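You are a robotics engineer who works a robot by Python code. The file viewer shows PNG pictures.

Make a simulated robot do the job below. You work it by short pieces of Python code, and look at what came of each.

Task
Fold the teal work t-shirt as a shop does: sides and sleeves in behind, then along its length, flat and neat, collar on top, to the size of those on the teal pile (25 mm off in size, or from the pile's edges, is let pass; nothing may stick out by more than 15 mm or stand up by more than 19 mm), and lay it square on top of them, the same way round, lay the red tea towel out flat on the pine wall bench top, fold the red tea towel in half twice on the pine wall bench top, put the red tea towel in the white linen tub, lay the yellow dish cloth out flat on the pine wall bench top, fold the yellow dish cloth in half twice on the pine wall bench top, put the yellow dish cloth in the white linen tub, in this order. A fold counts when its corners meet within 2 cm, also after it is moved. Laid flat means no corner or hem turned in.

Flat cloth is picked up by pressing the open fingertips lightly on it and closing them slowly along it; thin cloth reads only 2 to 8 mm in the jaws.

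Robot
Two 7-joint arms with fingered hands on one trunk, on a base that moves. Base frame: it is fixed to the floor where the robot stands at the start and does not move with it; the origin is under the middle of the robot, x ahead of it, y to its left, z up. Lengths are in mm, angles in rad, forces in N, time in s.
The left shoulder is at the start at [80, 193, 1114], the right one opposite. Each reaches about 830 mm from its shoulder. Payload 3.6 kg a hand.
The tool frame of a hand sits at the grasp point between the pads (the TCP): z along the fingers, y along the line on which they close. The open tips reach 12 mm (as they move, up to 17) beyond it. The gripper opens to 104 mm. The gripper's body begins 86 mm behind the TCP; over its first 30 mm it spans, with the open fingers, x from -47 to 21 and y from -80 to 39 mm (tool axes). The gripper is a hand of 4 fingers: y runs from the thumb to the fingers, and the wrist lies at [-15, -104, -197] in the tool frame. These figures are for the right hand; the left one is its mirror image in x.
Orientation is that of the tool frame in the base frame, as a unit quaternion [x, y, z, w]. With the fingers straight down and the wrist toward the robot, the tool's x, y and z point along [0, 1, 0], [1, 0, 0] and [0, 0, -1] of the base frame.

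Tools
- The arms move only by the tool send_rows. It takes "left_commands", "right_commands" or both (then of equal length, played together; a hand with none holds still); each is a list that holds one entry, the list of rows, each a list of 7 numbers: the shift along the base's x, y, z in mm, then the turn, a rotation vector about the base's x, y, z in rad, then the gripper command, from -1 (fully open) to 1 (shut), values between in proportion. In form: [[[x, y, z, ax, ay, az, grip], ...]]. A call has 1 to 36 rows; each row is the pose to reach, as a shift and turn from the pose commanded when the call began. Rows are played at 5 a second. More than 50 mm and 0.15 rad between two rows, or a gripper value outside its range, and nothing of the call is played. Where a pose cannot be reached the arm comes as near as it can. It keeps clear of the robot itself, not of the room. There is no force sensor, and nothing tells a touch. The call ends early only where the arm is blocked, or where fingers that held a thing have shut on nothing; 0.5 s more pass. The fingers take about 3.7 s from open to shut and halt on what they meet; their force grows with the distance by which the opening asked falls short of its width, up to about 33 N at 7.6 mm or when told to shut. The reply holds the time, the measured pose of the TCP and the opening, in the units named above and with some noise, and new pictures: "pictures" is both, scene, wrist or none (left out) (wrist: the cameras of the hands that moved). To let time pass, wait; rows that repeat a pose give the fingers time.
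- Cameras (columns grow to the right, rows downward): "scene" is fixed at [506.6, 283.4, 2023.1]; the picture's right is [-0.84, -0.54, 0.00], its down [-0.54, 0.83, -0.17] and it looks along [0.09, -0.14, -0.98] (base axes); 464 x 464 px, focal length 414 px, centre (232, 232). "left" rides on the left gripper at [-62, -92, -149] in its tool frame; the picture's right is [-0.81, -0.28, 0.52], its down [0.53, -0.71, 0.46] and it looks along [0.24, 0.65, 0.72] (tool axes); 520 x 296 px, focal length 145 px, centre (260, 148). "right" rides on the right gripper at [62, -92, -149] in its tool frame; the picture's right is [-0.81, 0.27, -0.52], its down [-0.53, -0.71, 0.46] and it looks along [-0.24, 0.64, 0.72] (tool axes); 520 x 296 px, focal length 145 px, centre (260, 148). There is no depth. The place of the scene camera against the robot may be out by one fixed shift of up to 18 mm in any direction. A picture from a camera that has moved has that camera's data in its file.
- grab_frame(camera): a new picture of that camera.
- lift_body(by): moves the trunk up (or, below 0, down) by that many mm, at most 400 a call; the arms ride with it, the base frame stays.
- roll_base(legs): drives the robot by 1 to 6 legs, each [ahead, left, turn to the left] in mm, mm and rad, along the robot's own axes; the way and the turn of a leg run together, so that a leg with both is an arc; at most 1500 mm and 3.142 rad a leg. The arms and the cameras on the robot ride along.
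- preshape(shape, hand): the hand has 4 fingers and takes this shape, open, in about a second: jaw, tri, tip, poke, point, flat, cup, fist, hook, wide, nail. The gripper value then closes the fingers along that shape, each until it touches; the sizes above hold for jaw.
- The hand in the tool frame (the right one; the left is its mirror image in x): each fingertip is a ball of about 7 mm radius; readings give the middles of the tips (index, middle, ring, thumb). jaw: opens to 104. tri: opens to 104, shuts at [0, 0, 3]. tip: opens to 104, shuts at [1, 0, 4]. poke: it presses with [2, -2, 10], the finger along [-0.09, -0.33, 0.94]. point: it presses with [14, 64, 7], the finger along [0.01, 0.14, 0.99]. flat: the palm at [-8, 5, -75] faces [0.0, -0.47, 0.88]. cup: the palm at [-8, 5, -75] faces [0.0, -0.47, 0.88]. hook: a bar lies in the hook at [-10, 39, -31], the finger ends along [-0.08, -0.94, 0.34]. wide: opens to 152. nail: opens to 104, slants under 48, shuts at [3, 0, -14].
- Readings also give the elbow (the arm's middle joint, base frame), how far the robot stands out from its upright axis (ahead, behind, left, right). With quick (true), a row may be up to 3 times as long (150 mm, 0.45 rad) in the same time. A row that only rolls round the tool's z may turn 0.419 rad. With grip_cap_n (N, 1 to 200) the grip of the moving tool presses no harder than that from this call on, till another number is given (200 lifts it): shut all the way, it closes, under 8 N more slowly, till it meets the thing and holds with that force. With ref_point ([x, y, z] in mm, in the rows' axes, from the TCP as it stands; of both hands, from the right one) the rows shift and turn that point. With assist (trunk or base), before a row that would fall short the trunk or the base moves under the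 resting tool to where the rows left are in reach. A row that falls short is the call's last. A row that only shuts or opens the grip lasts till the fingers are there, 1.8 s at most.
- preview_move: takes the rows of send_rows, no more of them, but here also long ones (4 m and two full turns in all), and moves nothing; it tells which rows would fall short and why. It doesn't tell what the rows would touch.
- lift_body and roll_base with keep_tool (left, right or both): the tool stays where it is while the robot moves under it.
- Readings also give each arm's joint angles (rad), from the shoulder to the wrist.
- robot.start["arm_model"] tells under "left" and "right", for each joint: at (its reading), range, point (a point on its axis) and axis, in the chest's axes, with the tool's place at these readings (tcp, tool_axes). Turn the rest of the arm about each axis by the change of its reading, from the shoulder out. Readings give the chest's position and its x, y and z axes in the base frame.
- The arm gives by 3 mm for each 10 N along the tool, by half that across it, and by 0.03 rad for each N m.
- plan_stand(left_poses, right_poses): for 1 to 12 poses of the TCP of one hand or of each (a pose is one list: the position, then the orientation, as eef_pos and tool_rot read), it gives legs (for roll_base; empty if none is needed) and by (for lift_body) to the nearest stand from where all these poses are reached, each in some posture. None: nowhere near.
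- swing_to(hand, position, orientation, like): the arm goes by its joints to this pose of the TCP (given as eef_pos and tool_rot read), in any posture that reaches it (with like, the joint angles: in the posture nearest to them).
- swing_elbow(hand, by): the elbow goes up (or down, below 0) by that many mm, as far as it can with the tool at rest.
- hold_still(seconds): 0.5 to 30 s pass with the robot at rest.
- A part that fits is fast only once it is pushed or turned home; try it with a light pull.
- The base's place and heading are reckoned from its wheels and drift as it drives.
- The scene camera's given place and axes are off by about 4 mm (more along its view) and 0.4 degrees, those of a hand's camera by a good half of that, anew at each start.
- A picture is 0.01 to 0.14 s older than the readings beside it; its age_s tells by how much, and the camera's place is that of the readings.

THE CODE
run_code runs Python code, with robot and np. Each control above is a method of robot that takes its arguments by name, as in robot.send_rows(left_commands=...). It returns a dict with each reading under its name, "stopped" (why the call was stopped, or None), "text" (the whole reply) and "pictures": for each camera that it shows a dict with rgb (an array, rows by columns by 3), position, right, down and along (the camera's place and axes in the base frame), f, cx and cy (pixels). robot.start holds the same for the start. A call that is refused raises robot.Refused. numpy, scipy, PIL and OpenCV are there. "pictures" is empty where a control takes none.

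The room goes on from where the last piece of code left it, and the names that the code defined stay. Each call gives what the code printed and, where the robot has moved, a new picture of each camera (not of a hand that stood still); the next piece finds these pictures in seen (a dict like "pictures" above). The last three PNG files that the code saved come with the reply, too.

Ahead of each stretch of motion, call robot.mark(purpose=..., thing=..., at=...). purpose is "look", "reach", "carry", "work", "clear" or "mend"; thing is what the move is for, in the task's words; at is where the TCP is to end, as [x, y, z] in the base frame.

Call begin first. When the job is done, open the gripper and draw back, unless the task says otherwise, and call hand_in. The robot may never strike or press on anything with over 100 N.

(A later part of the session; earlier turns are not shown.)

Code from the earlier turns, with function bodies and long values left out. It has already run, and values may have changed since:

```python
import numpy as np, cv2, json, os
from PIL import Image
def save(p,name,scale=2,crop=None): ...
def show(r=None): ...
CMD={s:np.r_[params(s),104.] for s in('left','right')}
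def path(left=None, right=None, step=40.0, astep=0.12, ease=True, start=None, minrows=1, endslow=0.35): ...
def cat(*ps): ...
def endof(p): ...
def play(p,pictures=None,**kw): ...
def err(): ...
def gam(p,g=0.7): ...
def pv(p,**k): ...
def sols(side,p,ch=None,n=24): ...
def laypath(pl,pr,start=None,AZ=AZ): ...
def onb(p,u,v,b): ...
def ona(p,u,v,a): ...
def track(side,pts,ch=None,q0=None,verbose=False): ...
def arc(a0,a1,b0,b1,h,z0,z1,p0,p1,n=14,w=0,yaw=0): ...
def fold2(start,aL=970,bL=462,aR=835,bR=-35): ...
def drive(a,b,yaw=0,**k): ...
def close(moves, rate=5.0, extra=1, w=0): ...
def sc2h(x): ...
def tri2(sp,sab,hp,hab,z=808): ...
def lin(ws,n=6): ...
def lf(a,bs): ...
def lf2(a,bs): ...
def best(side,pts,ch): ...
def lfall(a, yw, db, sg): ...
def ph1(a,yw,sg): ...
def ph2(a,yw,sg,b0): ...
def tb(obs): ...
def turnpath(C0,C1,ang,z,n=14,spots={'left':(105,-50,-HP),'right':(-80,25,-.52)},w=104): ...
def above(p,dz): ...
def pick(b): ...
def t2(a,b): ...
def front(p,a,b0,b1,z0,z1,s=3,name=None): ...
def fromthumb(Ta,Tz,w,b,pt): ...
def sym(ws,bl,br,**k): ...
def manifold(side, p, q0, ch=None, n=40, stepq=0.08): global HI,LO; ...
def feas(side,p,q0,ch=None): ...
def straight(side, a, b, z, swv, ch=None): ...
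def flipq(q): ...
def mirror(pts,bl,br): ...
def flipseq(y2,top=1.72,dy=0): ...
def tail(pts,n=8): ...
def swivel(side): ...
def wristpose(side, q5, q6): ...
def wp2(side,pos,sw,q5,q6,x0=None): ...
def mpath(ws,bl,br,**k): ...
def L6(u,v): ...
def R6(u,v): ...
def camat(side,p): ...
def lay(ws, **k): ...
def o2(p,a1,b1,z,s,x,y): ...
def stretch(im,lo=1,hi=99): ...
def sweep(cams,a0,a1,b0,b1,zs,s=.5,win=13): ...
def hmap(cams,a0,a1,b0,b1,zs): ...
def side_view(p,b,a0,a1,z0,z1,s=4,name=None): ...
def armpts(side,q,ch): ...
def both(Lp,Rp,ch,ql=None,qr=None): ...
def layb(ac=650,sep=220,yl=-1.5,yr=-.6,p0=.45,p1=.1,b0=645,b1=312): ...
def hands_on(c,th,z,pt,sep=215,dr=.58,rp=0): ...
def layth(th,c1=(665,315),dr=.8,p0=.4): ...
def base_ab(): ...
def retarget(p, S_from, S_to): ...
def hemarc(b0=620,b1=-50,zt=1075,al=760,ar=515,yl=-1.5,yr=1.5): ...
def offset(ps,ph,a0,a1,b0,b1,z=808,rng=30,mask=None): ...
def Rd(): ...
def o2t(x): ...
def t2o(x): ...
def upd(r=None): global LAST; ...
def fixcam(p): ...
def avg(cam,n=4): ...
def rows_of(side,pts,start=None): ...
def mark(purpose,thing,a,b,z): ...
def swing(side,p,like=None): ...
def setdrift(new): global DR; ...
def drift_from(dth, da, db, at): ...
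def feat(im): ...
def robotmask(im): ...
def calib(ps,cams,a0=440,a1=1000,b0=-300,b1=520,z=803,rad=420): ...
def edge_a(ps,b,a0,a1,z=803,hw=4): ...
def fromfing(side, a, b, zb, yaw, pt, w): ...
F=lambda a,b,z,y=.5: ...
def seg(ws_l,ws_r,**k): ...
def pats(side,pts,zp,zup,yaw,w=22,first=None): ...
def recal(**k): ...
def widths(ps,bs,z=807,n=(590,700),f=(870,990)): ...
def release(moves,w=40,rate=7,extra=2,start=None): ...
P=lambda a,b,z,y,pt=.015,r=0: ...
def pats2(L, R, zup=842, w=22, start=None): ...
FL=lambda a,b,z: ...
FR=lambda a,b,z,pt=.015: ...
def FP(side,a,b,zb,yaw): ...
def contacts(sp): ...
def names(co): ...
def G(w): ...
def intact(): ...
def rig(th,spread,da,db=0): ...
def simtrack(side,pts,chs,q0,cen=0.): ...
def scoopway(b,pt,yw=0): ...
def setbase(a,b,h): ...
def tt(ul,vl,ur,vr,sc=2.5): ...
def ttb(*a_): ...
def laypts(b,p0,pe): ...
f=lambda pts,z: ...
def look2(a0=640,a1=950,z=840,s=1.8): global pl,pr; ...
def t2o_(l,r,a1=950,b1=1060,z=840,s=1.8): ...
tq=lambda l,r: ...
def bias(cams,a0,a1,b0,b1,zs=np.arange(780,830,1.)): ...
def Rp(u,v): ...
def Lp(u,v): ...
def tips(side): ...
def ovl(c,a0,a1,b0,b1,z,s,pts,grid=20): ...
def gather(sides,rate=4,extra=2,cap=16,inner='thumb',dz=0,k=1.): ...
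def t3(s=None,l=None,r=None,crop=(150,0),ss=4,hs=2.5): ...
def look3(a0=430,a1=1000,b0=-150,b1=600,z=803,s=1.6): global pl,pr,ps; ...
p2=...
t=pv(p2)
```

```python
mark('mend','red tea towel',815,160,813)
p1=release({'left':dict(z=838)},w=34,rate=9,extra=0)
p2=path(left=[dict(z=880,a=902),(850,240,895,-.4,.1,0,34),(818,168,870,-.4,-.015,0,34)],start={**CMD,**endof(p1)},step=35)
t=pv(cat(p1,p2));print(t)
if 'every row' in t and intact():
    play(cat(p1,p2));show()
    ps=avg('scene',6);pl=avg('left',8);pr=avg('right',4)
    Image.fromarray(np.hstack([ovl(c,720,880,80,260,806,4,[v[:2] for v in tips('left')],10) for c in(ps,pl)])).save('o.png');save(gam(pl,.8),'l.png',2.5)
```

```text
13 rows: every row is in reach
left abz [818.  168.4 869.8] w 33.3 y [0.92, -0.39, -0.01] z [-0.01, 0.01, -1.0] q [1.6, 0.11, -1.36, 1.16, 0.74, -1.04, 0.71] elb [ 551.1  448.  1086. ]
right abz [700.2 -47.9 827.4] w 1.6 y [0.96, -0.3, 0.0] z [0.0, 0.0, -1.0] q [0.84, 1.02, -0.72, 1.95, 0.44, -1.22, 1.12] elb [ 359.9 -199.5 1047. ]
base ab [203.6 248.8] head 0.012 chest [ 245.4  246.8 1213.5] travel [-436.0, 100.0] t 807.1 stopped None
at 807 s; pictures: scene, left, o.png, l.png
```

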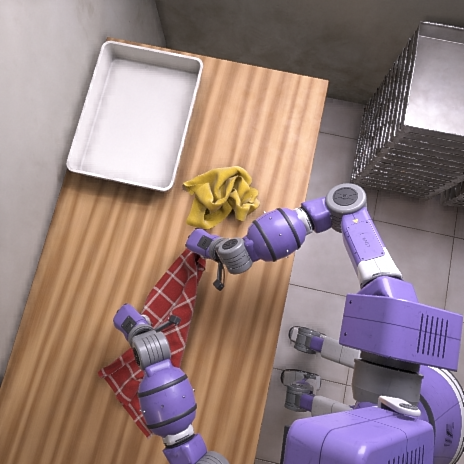

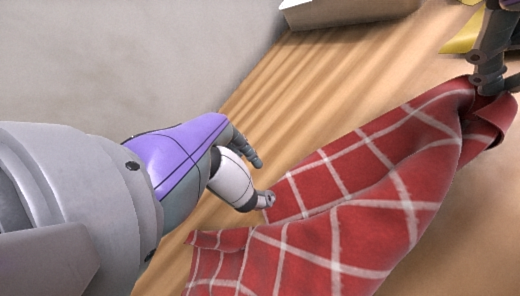

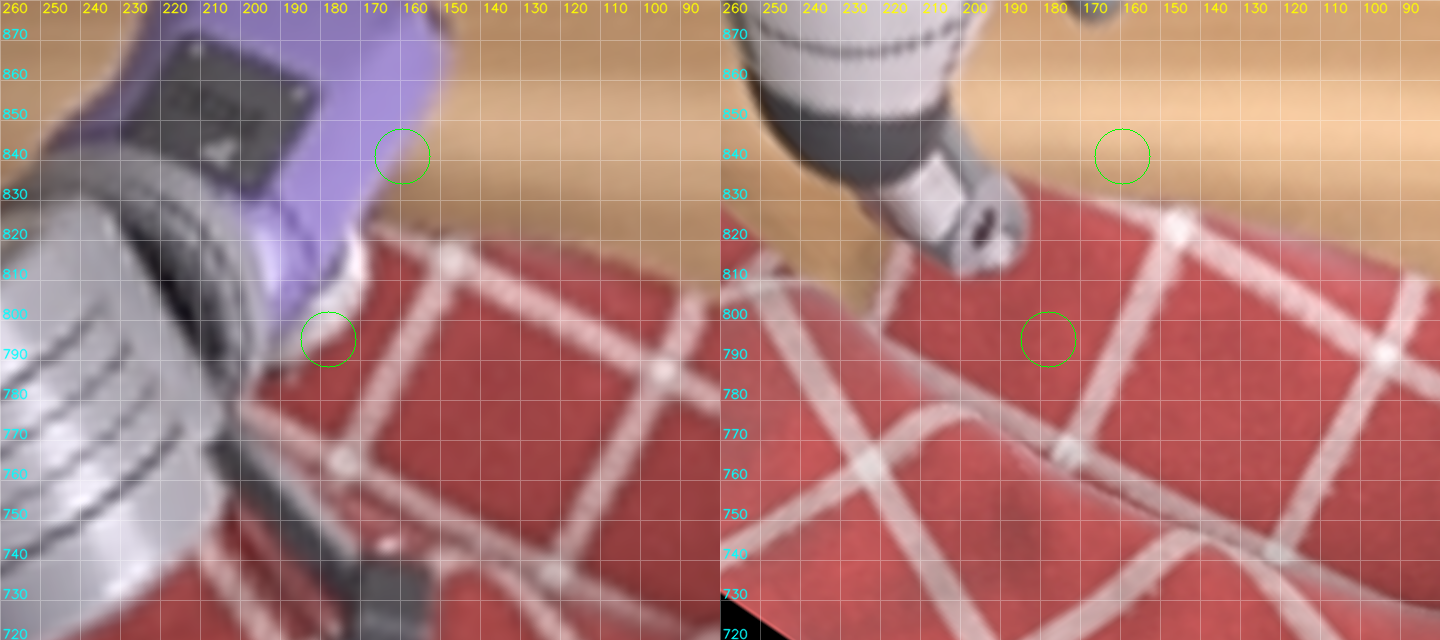

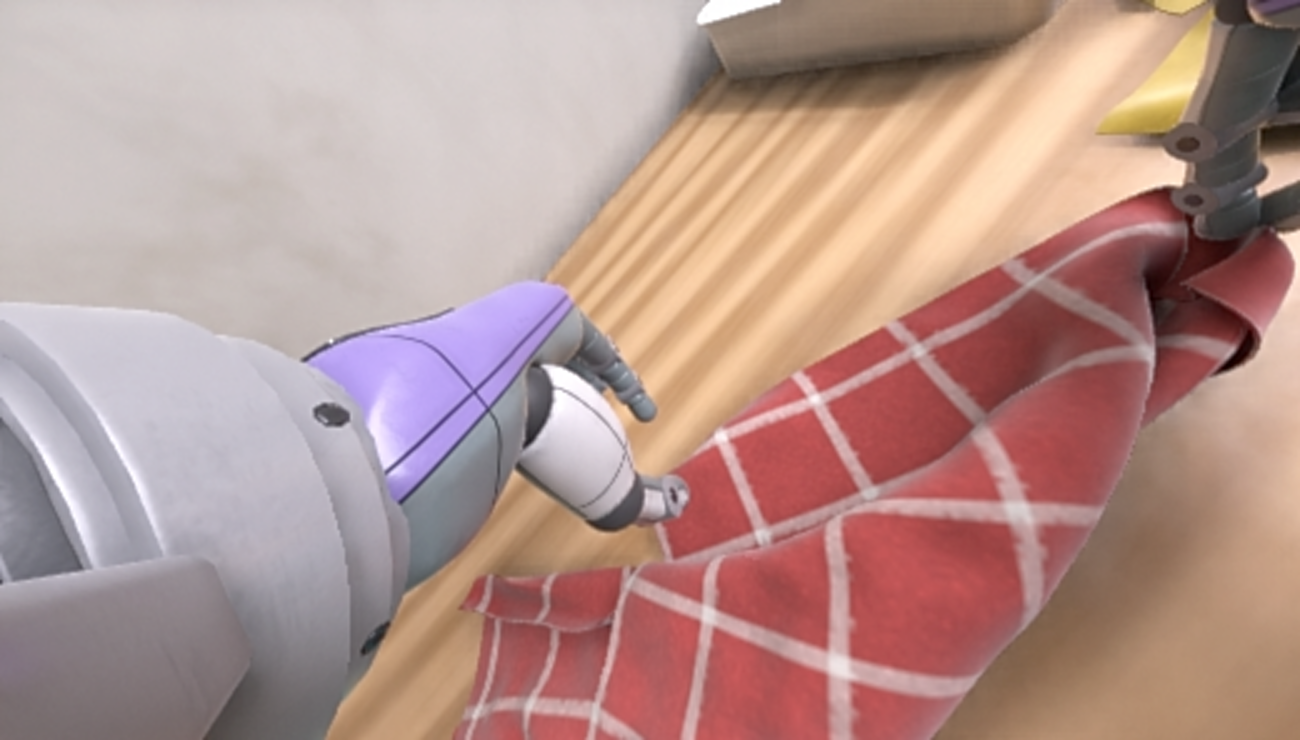

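```python
p1=path(left=[(822,187,845,-.25,-.015,0,32),dict(z=812.5)],step=16)
play(p1);err()
play(close({'left':dict(a=812,b=189.5,z=812)},rate=5,extra=2),grip_cap_n=12);err()
p2=path(left=[dict(z=870,a=808,b=195)],right=[dict(z=880,a=705,b=-45)],step=16)
mark('carry','red tea towel',620,380,1330)
play(p2);show()
pl=avg('left',4);save(gam(pl,.8),'l.png',2.5)
```

```text
left cmd [822.  187.  812.5] [-0.25, -0.02, 0.0] err [0.4 0.5 1.1] [-0.003, 0.005, 0.001] w 32.8 tips [[0.3, 22.3, 3.6], [9.2, -4.3, -46.7], [25.1, -7.2, -55.8], [-0.4, -23.8, 3.1]]
right cmd [700. -48. 828.] [-0.3, 0.0, 0.0] err [ 0.1 -0.  -0.6] [-0.0, 0.003, 0.006] w 1.6 tips [[1.4, 4.3, 2.8], [-9.6, -3.8, -58.3], [-25.6, -4.4, -65.0], [-5.8, -2.6, 0.7]]
left cmd [812.  189.5 812. ] [-0.25, -0.02, 0.0] err [0.7 0.8 0.6] [-0.003, 0.001, 0.003] w 10.9 tips [[-2.4, 7.1, 1.6], [9.3, -2.1, -59.2], [25.7, -4.6, -65.1], [-0.7, -8.1, 1.6]]
right cmd [700. -48. 828.] [-0.3, 0.0, 0.0] err [ 0.1 -0.1 -0.6] [-0.0, 0.001, 0.004] w 1.6 tips [[1.4, 4.3, 2.8], [-9.6, -3.8, -58.3], [-25.6, -4.4, -65.0], [-5.8, -2.6, 0.7]]
left abz [808.2 196.5 870.2] w 7.3 y [0.97, -0.25, -0.01] z [-0.01, 0.01, -1.0] q [1.58, 0.19, -1.37, 1.3, 0.65, -1.14, 0.91] elb [ 547.4  472.8 1083. ]
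right abz [705.4 -45.1 879.8] w 1.6 y [0.96, -0.3, 0.0] z [0.0, 0.0, -1.0] q [0.94, 1.05, -0.7, 2.02, 0.55, -1.33, 1.09] elb [ 371.7 -205.8 1066. ]
base ab [203.6 248.8] head 0.012 chest [ 245.4  246.7 1213.2] travel [-436.0, 100.0] t 812.4 stopped None
at 812 s; pictures: scene, right, left, l.png
```

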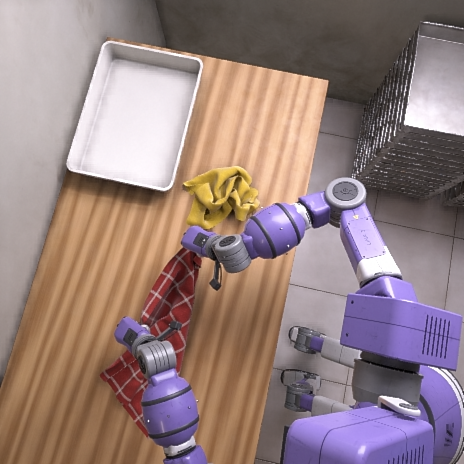

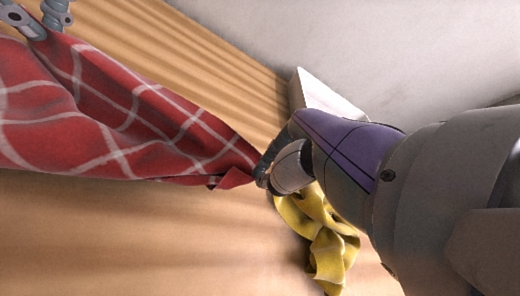

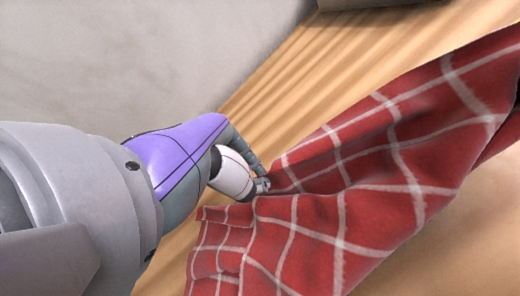

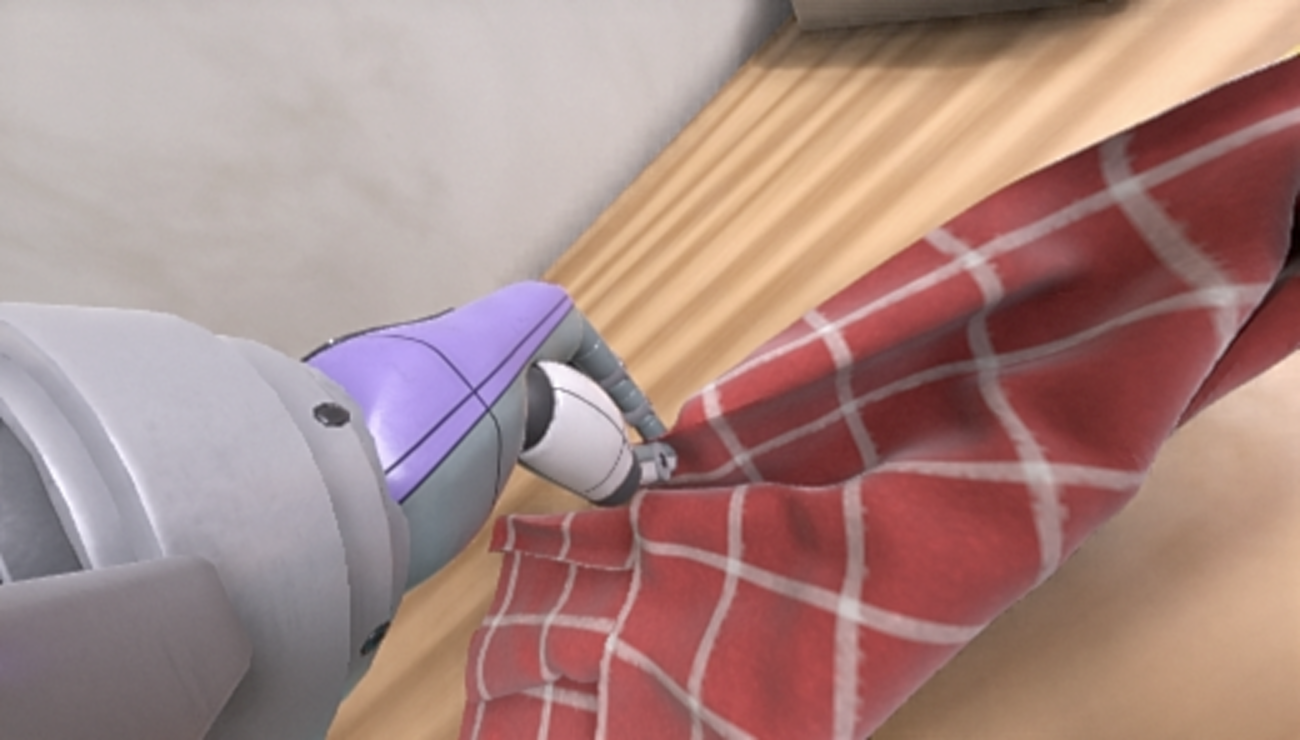

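```python
p2=path(left=[(790,260,1000,-.15,.1,0,0),(750,360,1180,0,.35,0,0),(740,390,1310,0,.6,0,0)],right=[(720,0,1000,-.15,.1,0,0),(740,85,1180,0,.35,0,0),(740,108,1310,0,.6,0,0)],step=36)
t=pv(p2);print(t)
if 'every row' in t and intact():
    play(p2);show();look3(430,1100)
```

```text
16 rows: every row is in reach
left abz [ 740.   390.9 1310. ] w 7.3 y [0.83, -0.0, 0.56] z [0.56, 0.0, -0.83] q [2.12, 0.76, -0.93, 2.09, 0.81, -1.68, 1.01] elb [ 497.6  639.3 1250. ]
right abz [ 740.3  108.3 1309.9] w 1.6 y [0.82, -0.0, 0.57] z [0.57, 0.01, -0.82] q [1.91, 0.61, -0.65, 2.11, 0.65, -1.85, 0.85] elb [ 534.5 -107.4 1203. ]
base ab [203.6 248.8] head 0.012 chest [ 245.3  246.5 1213.7] travel [-436.0, 100.0] t 816.1 stopped None
at 817 s; pictures: scene, right, left, l.png, r.png, o.png
```

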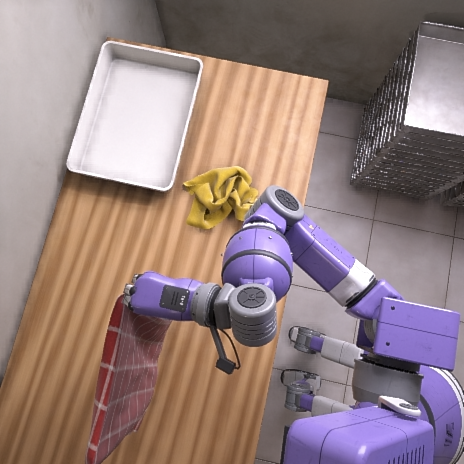

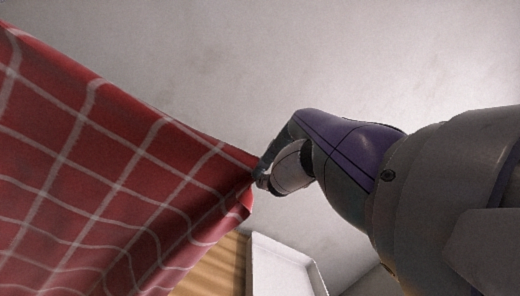

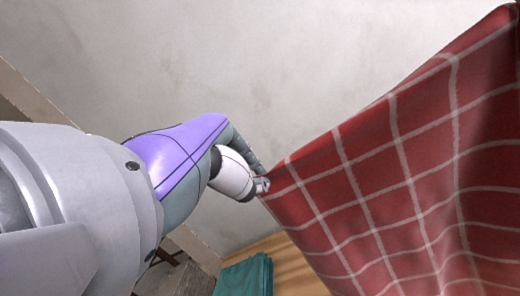

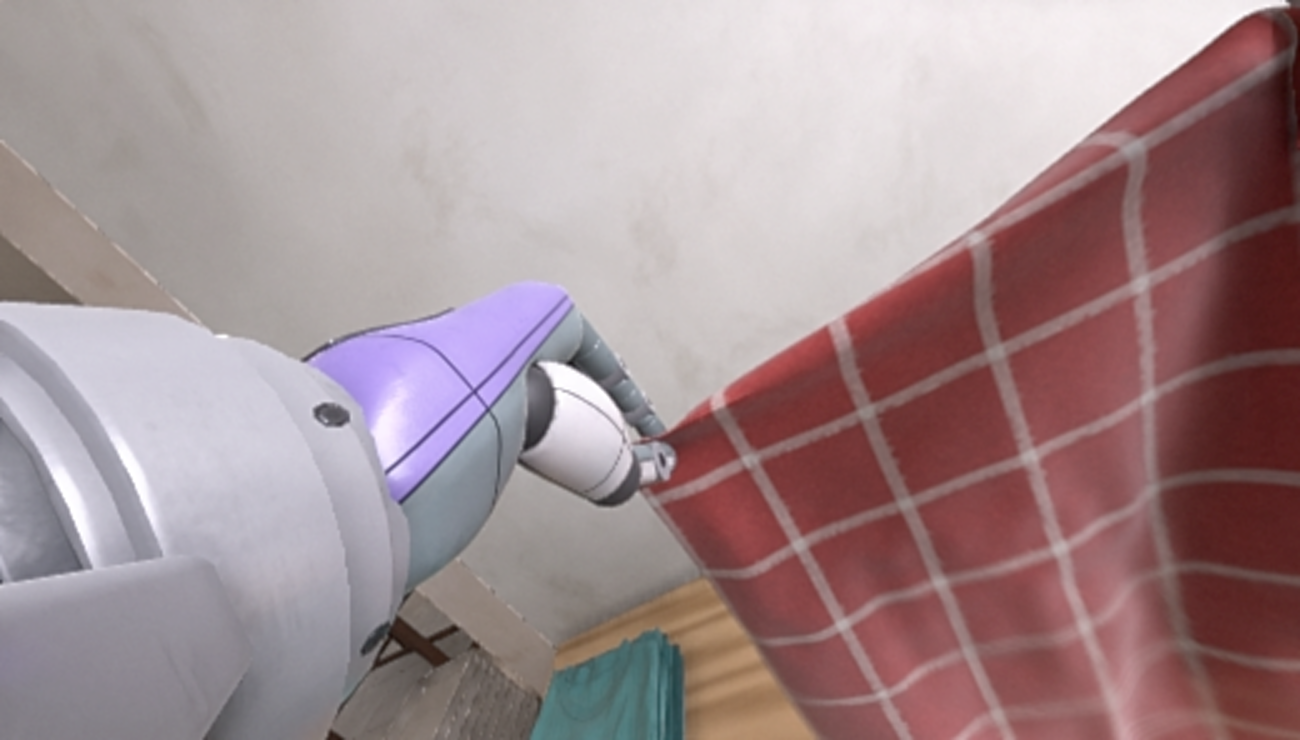

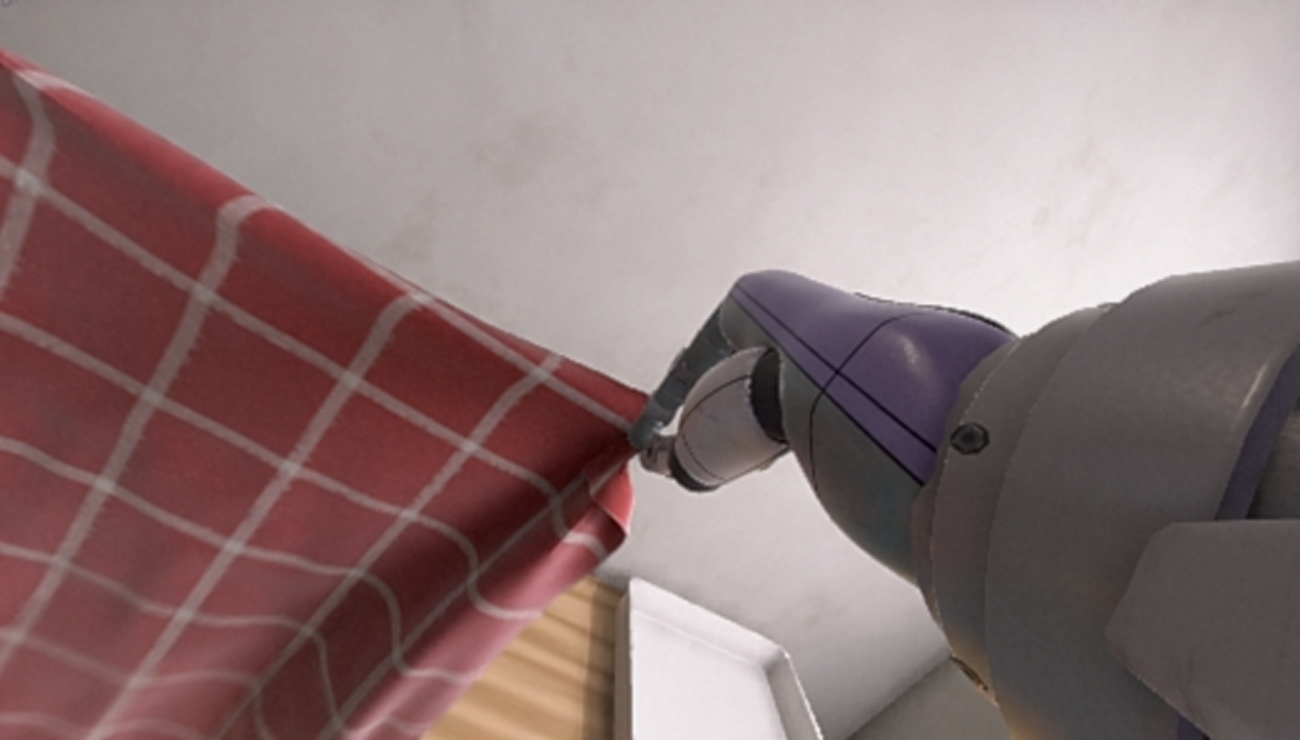

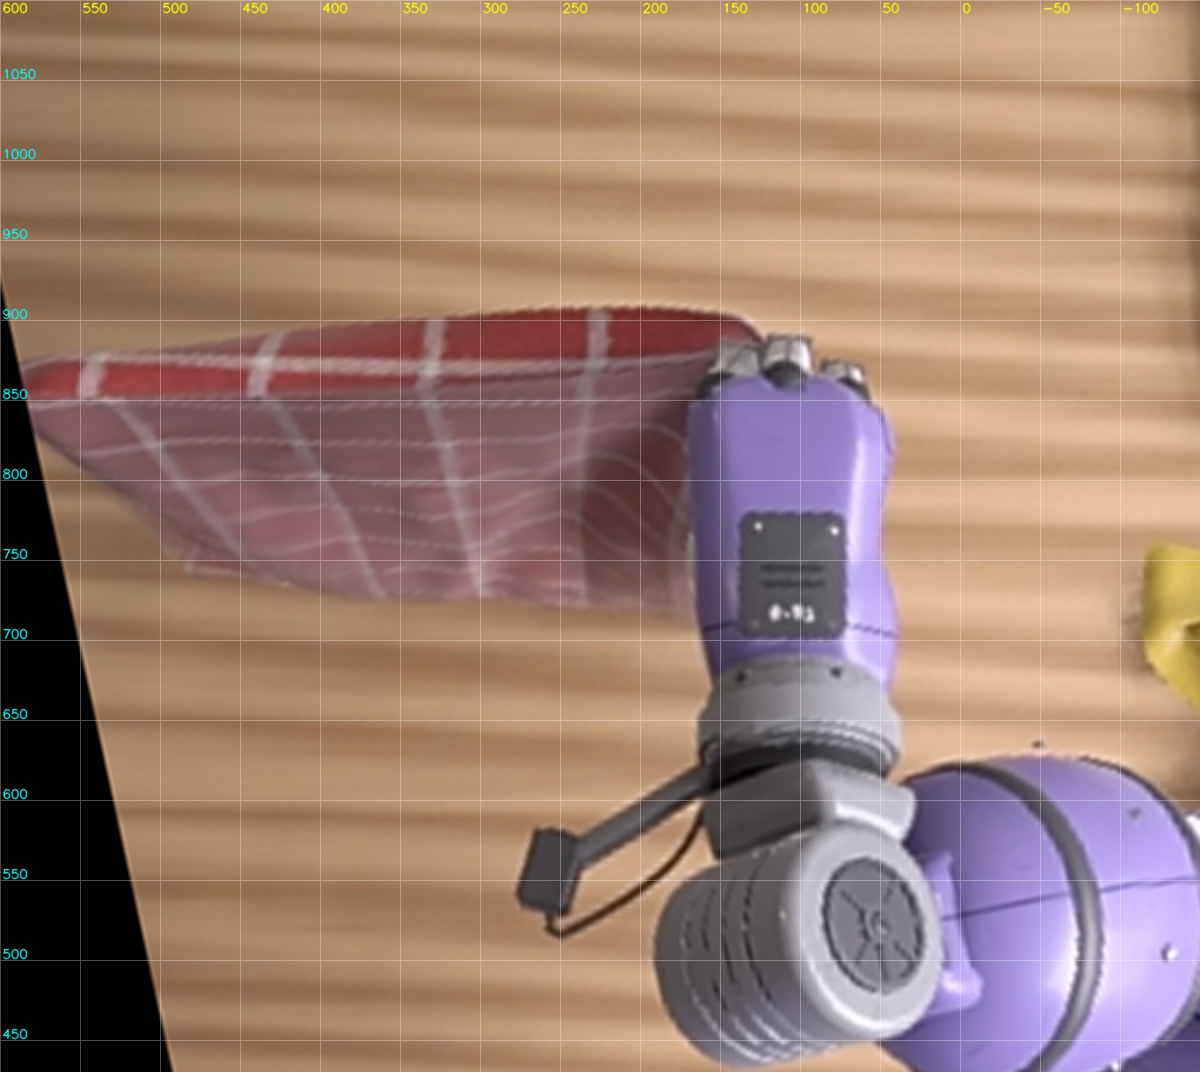

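```python
p2=path(left=[(700,391,1305,-.15,.5,0,0)],right=[(700,107,1305,.75,.5,0,0)],step=30,astep=.11)
t=pv(p2);print(t)
if 'every row' in t and intact():
    mark('carry','red tea towel',390,391,1305)
    play(p2)
    drive(-110,249,0);show();look3(200,900)
```

```text
9 rows: every row is in reach
left abz [ 381.3  387.2 1304.1] w 7.3 y [0.87, -0.13, 0.48] z [0.48, -0.07, -0.88] q [2.12, 0.84, -0.84, 2.14, 1.05, -1.65, 0.94] elb [ 160.4  655.7 1250. ]
right abz [ 379.6  102.5 1303.8] w 1.6 y [0.65, 0.59, 0.48] z [0.35, 0.33, -0.88] q [1.74, 0.73, -0.31, 1.93, 1.4, -1.55, 0.23] elb [ 181.9 -149.  1170. ]
base ab [-123.5  245.1] head 0.008 chest [ -74.5  244.4 1212.9] travel [-436.0, 101.0] t 824.3 stopped None
at 825 s; pictures: scene, right, left, l.png, r.png, o.png
```

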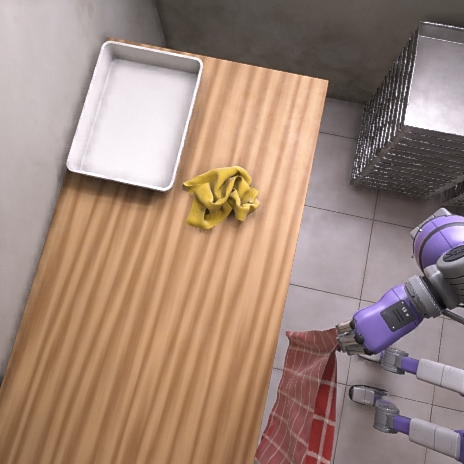

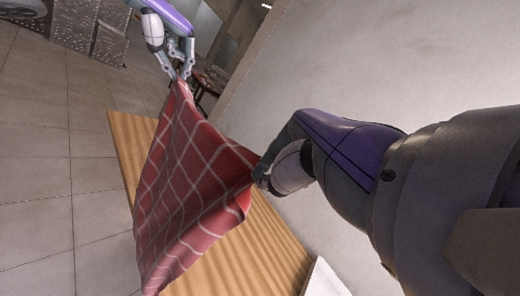

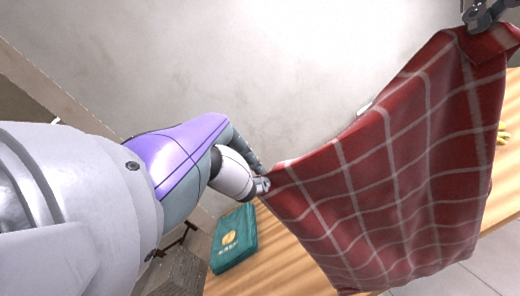

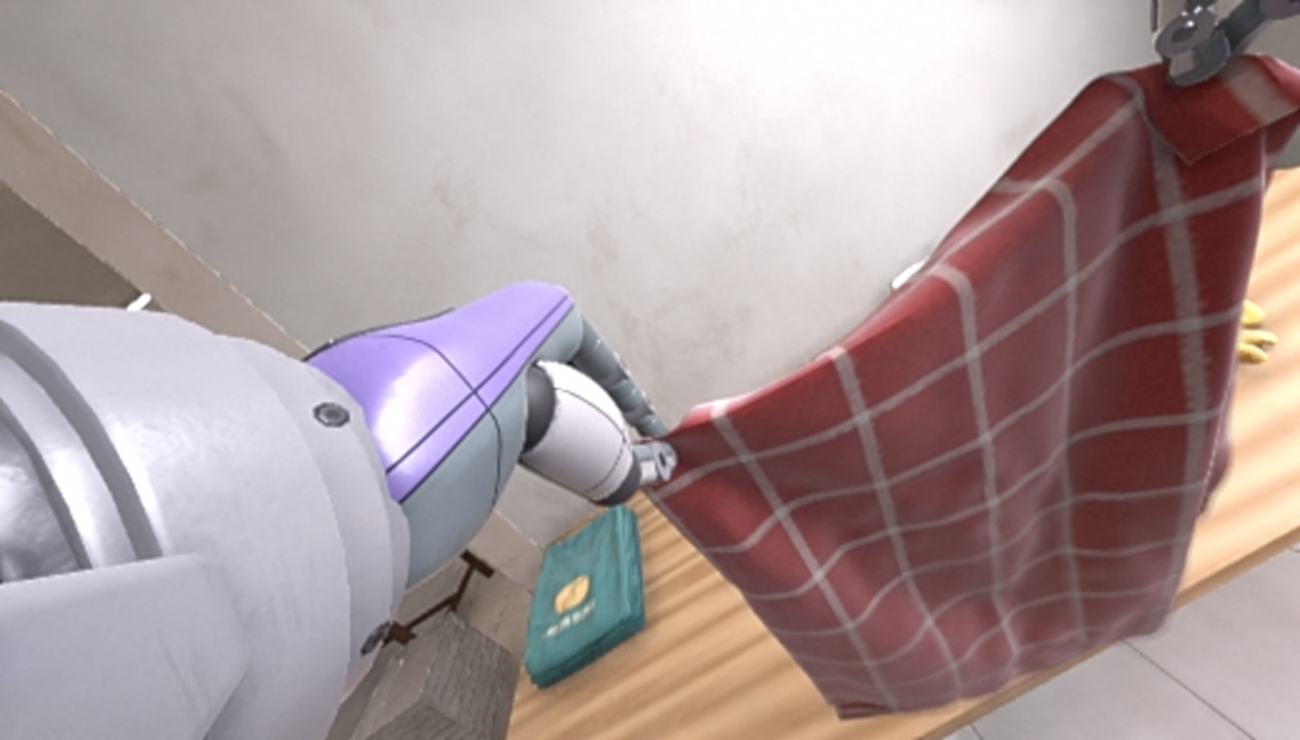

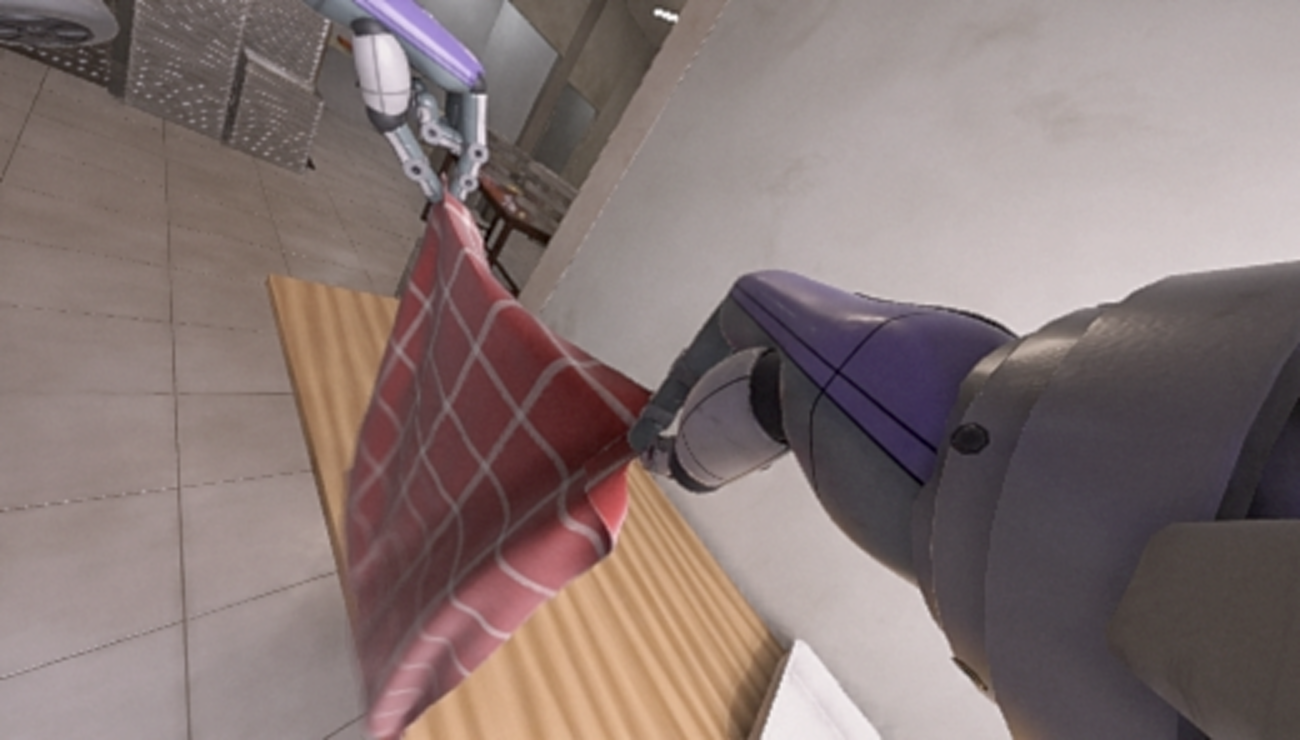

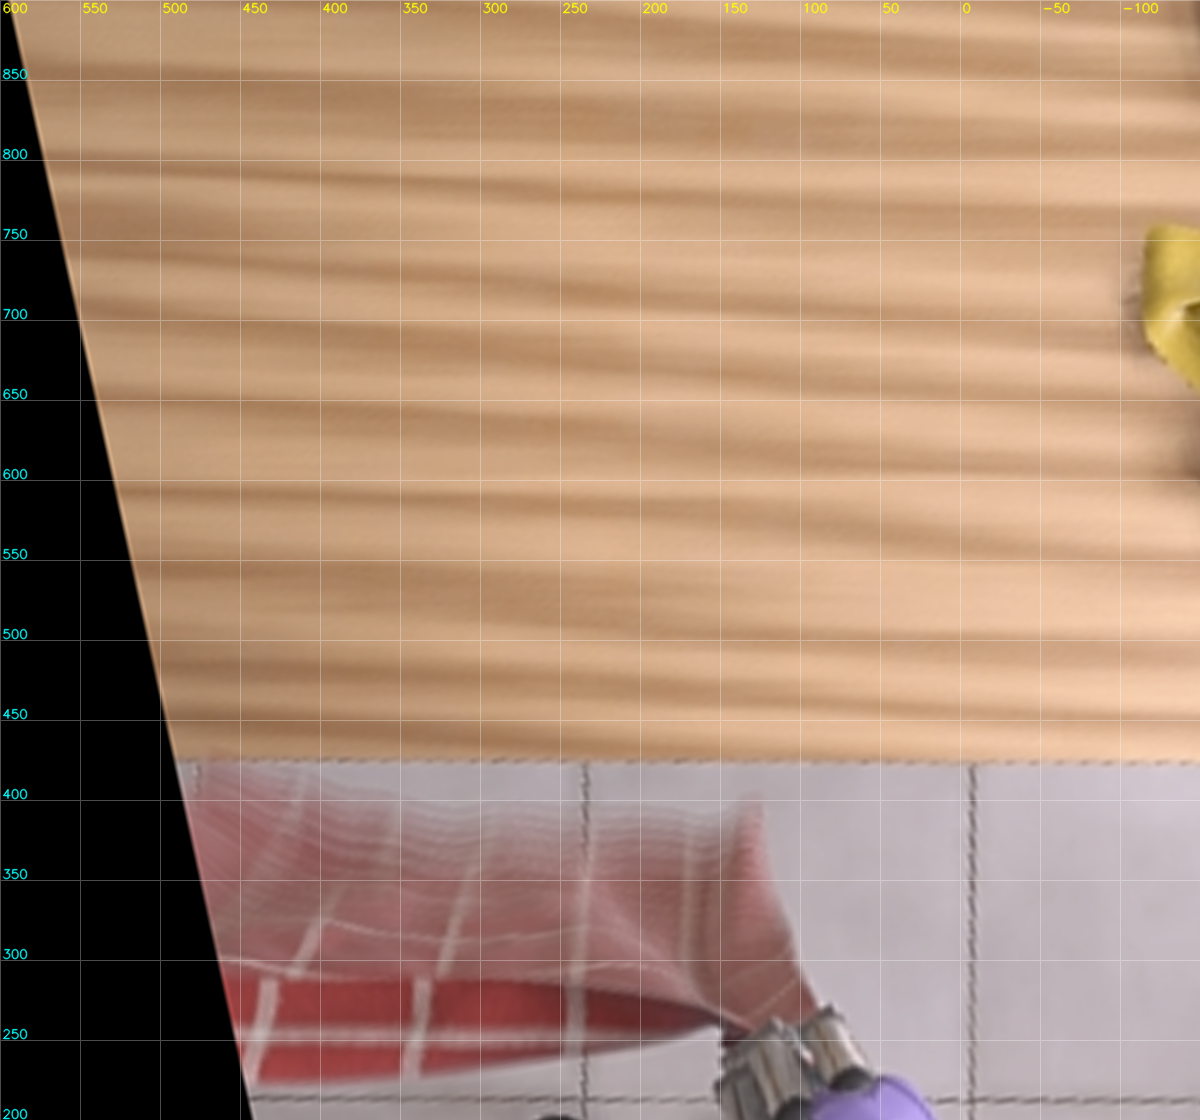

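```python
print(intact())
import inspect
show()
print(CMD)
ps=avg('scene',3); save(ps,'s.png',2)
```

```text
True
left abz [ 381.3  387.2 1304.1] w 7.3 y [0.87, -0.13, 0.48] z [0.48, -0.07, -0.88] q [2.12, 0.84, -0.84, 2.14, 1.05, -1.65, 0.94] elb [ 160.4  655.7 1250. ]
right abz [ 379.6  102.5 1303.8] w 1.6 y [0.65, 0.59, 0.48] z [0.35, 0.33, -0.88] q [1.74, 0.73, -0.31, 1.93, 1.4, -1.55, 0.23] elb [ 181.9 -149.  1170. ]
base ab [-123.5  245.1] head 0.008 chest [ -74.5  244.4 1212.9] travel [-436.0, 101.0] t 824.3 stopped None
{'left': array([ 381.3,  387.2, 1304.1,   -0.2,    0.5,    0. ,    0. ]), 'right': array([ 379.6,  102.5, 1303.8,    0.7,    0.5,    0. ,    0. ])}
at 829 s; pictures: s.png
```

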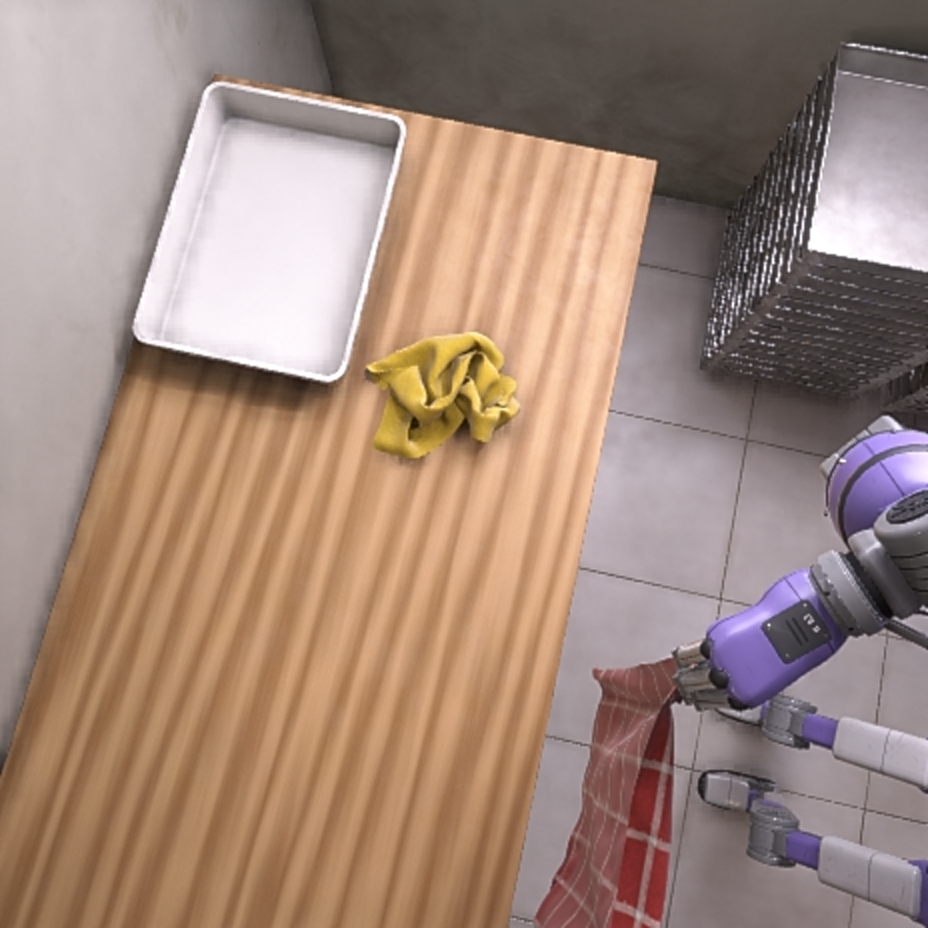

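```python
pl=avg('left',3); pr=avg('right',3)
save(gam(pl,.7),'l.png',2); save(gam(pr,.7),'r.png',2)
```

```text
at 830 s; pictures: l.png, r.png
```

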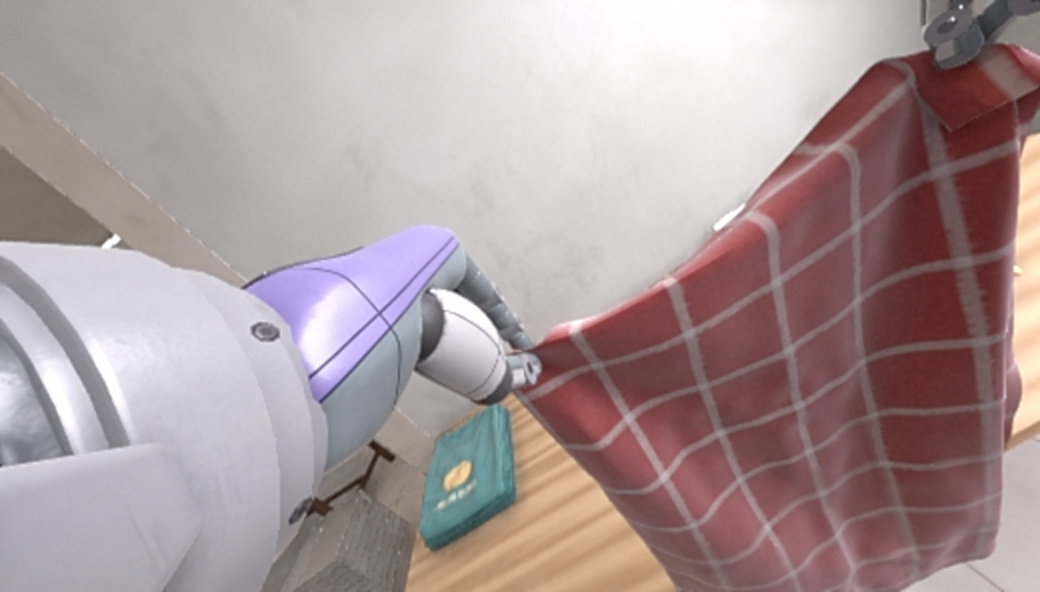

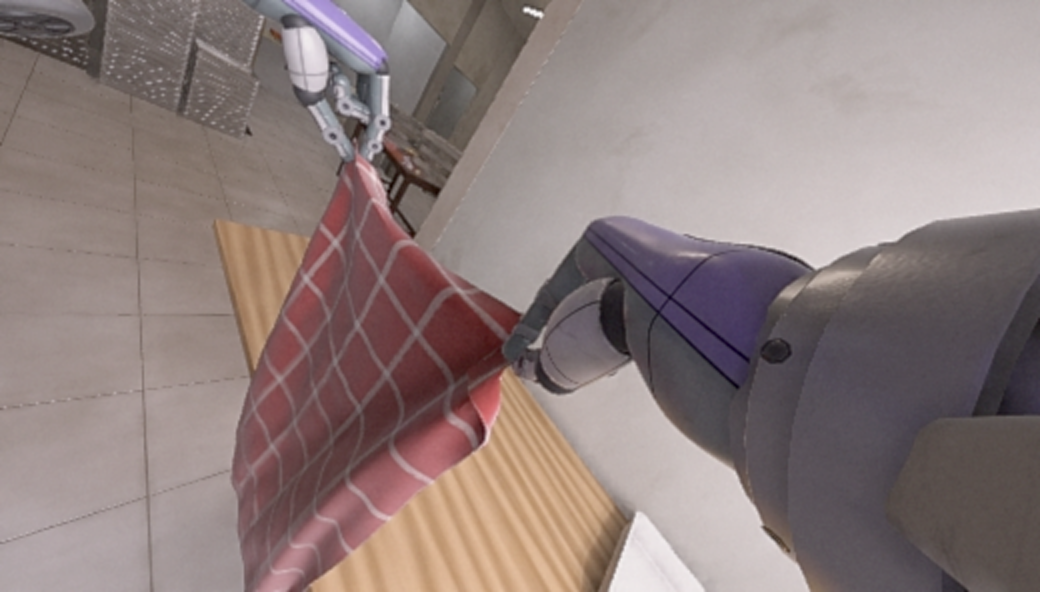

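```python
mark('carry','red tea towel',735,245,1130)
p=path(left=[dict(z=1130)],right=[dict(z=1130)],step=40)
print(pv(p))
if 'every row' in pv(p):
    play(p); show()
    ps=avg('scene',3); pl=avg('left',3); pr=avg('right',3)
    save(gam(ps,.8),'s.png',2); save(gam(pl,.7),'l.png',2); save(gam(pr,.7),'r.png',2)
```

```text
6 rows: every row is in reach
left abz [ 380.7  387.1 1130.6] w 7.3 y [0.87, -0.13, 0.48] z [0.48, -0.07, -0.88] q [1.67, 1.02, -0.99, 2.44, 0.62, -1.4, 1.13] elb [ 117.3  692.  1160. ]
right abz [ 377.9  102.6 1130.3] w 1.6 y [0.65, 0.59, 0.48] z [0.35, 0.33, -0.88] q [1.09, 0.84, -0.19, 2.2, 1.25, -1.21, 0.1] elb [  95.8 -176.8 1054. ]
base ab [-123.5  242.9] head 0.002 chest [ -76.3  244.4 1213.2] travel [-436.0, 101.0] t 832.2 stopped None
at 832 s; pictures: scene, right, left, s.png, l.png, r.png
```

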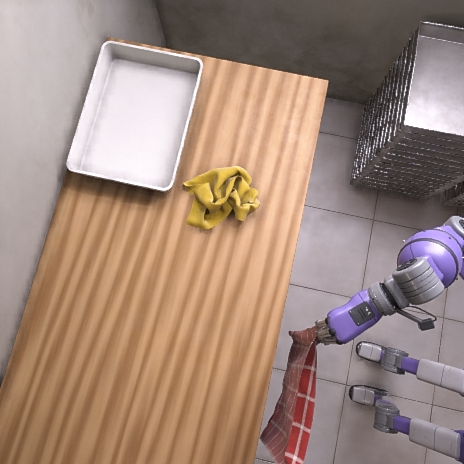

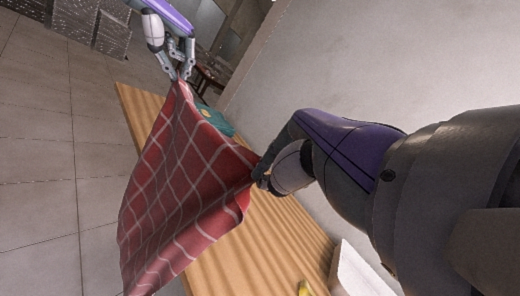

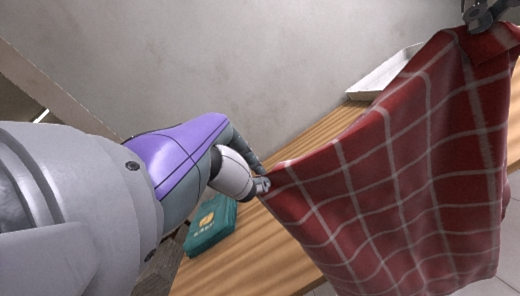

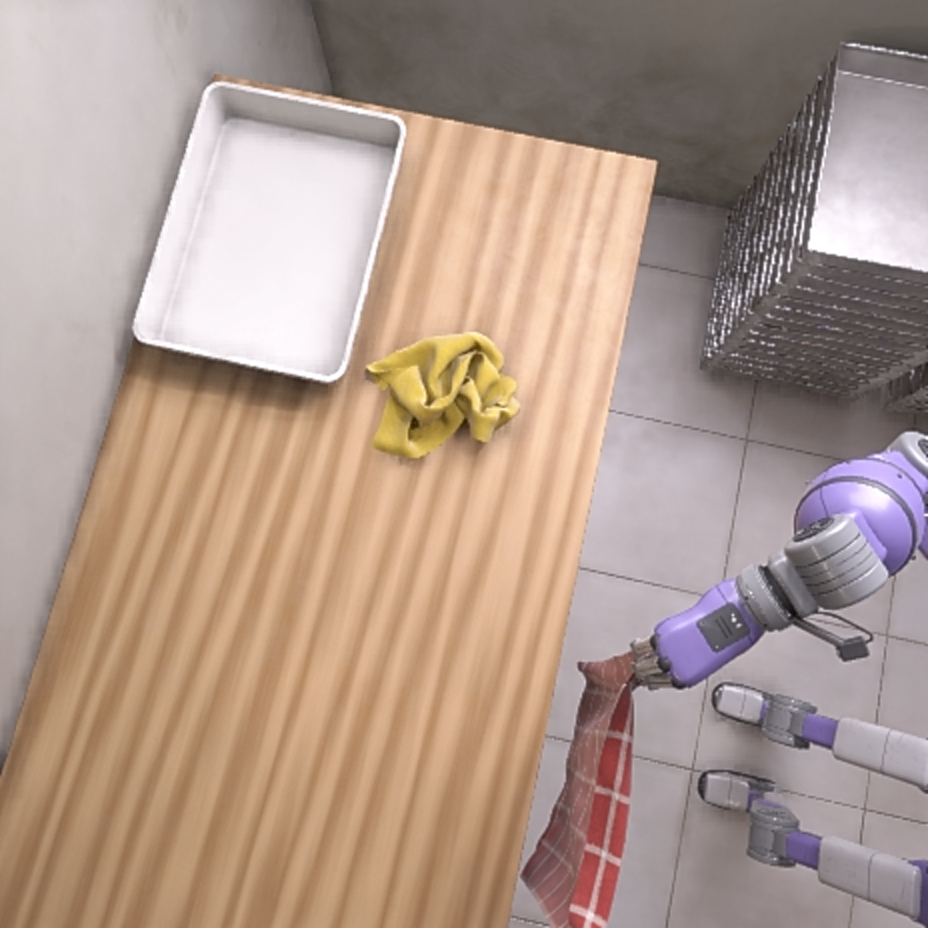

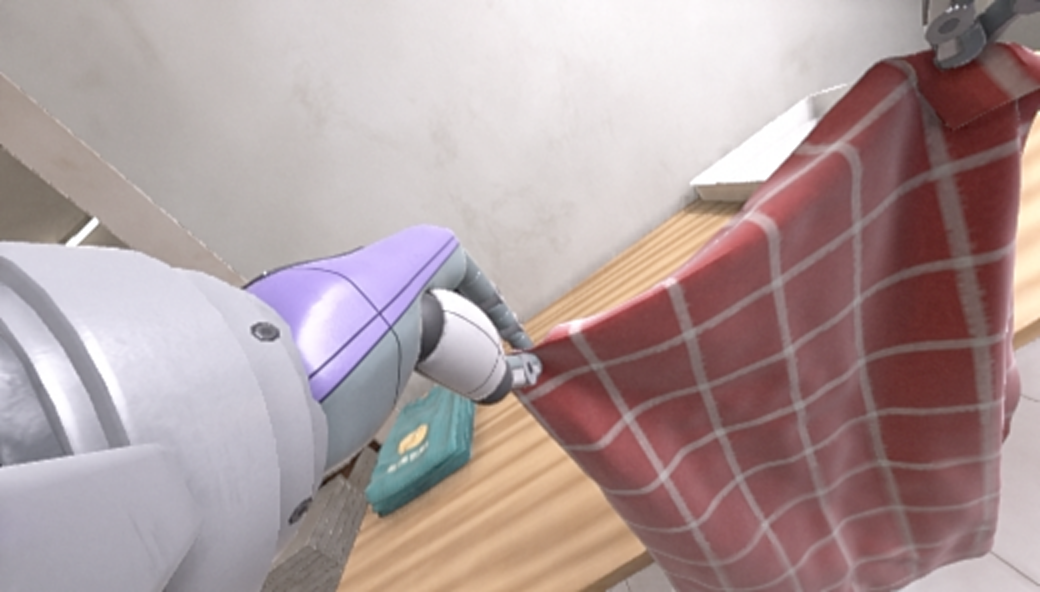

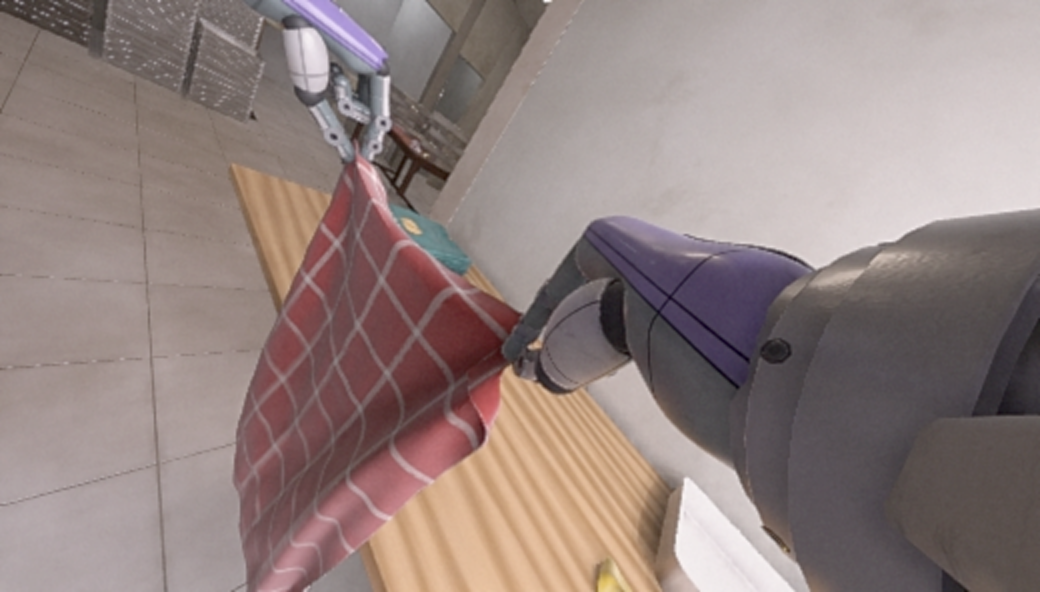

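```python
mark('carry','red tea towel',725,245,1130)
drive(222,243,0); show()
ps=avg('scene',3); pl=avg('left',3); pr=avg('right',3)
save(gam(ps,.8),'s.png',2); save(gam(pl,.7),'l.png',2); save(gam(pr,.7),'r.png',2)
```

```text
left abz [ 740.   383.4 1131.7] w 7.3 y [0.86, -0.14, 0.48] z [0.48, -0.08, -0.88] q [1.67, 1.02, -0.99, 2.44, 0.63, -1.4, 1.13] elb [ 480.2  690.5 1160. ]
right abz [ 735.1   99.  1131. ] w 1.6 y [0.65, 0.59, 0.48] z [0.35, 0.33, -0.88] q [1.09, 0.84, -0.19, 2.2, 1.25, -1.21, 0.1] elb [ 451.4 -178.4 1054. ]
base ab [242.4 246.9] head -0.002 chest [ 282.1  244.3 1213.3] travel [-436.0, 100.0] t 834.9 stopped None
at 835 s; pictures: scene, right, left, s.png, l.png, r.png
```

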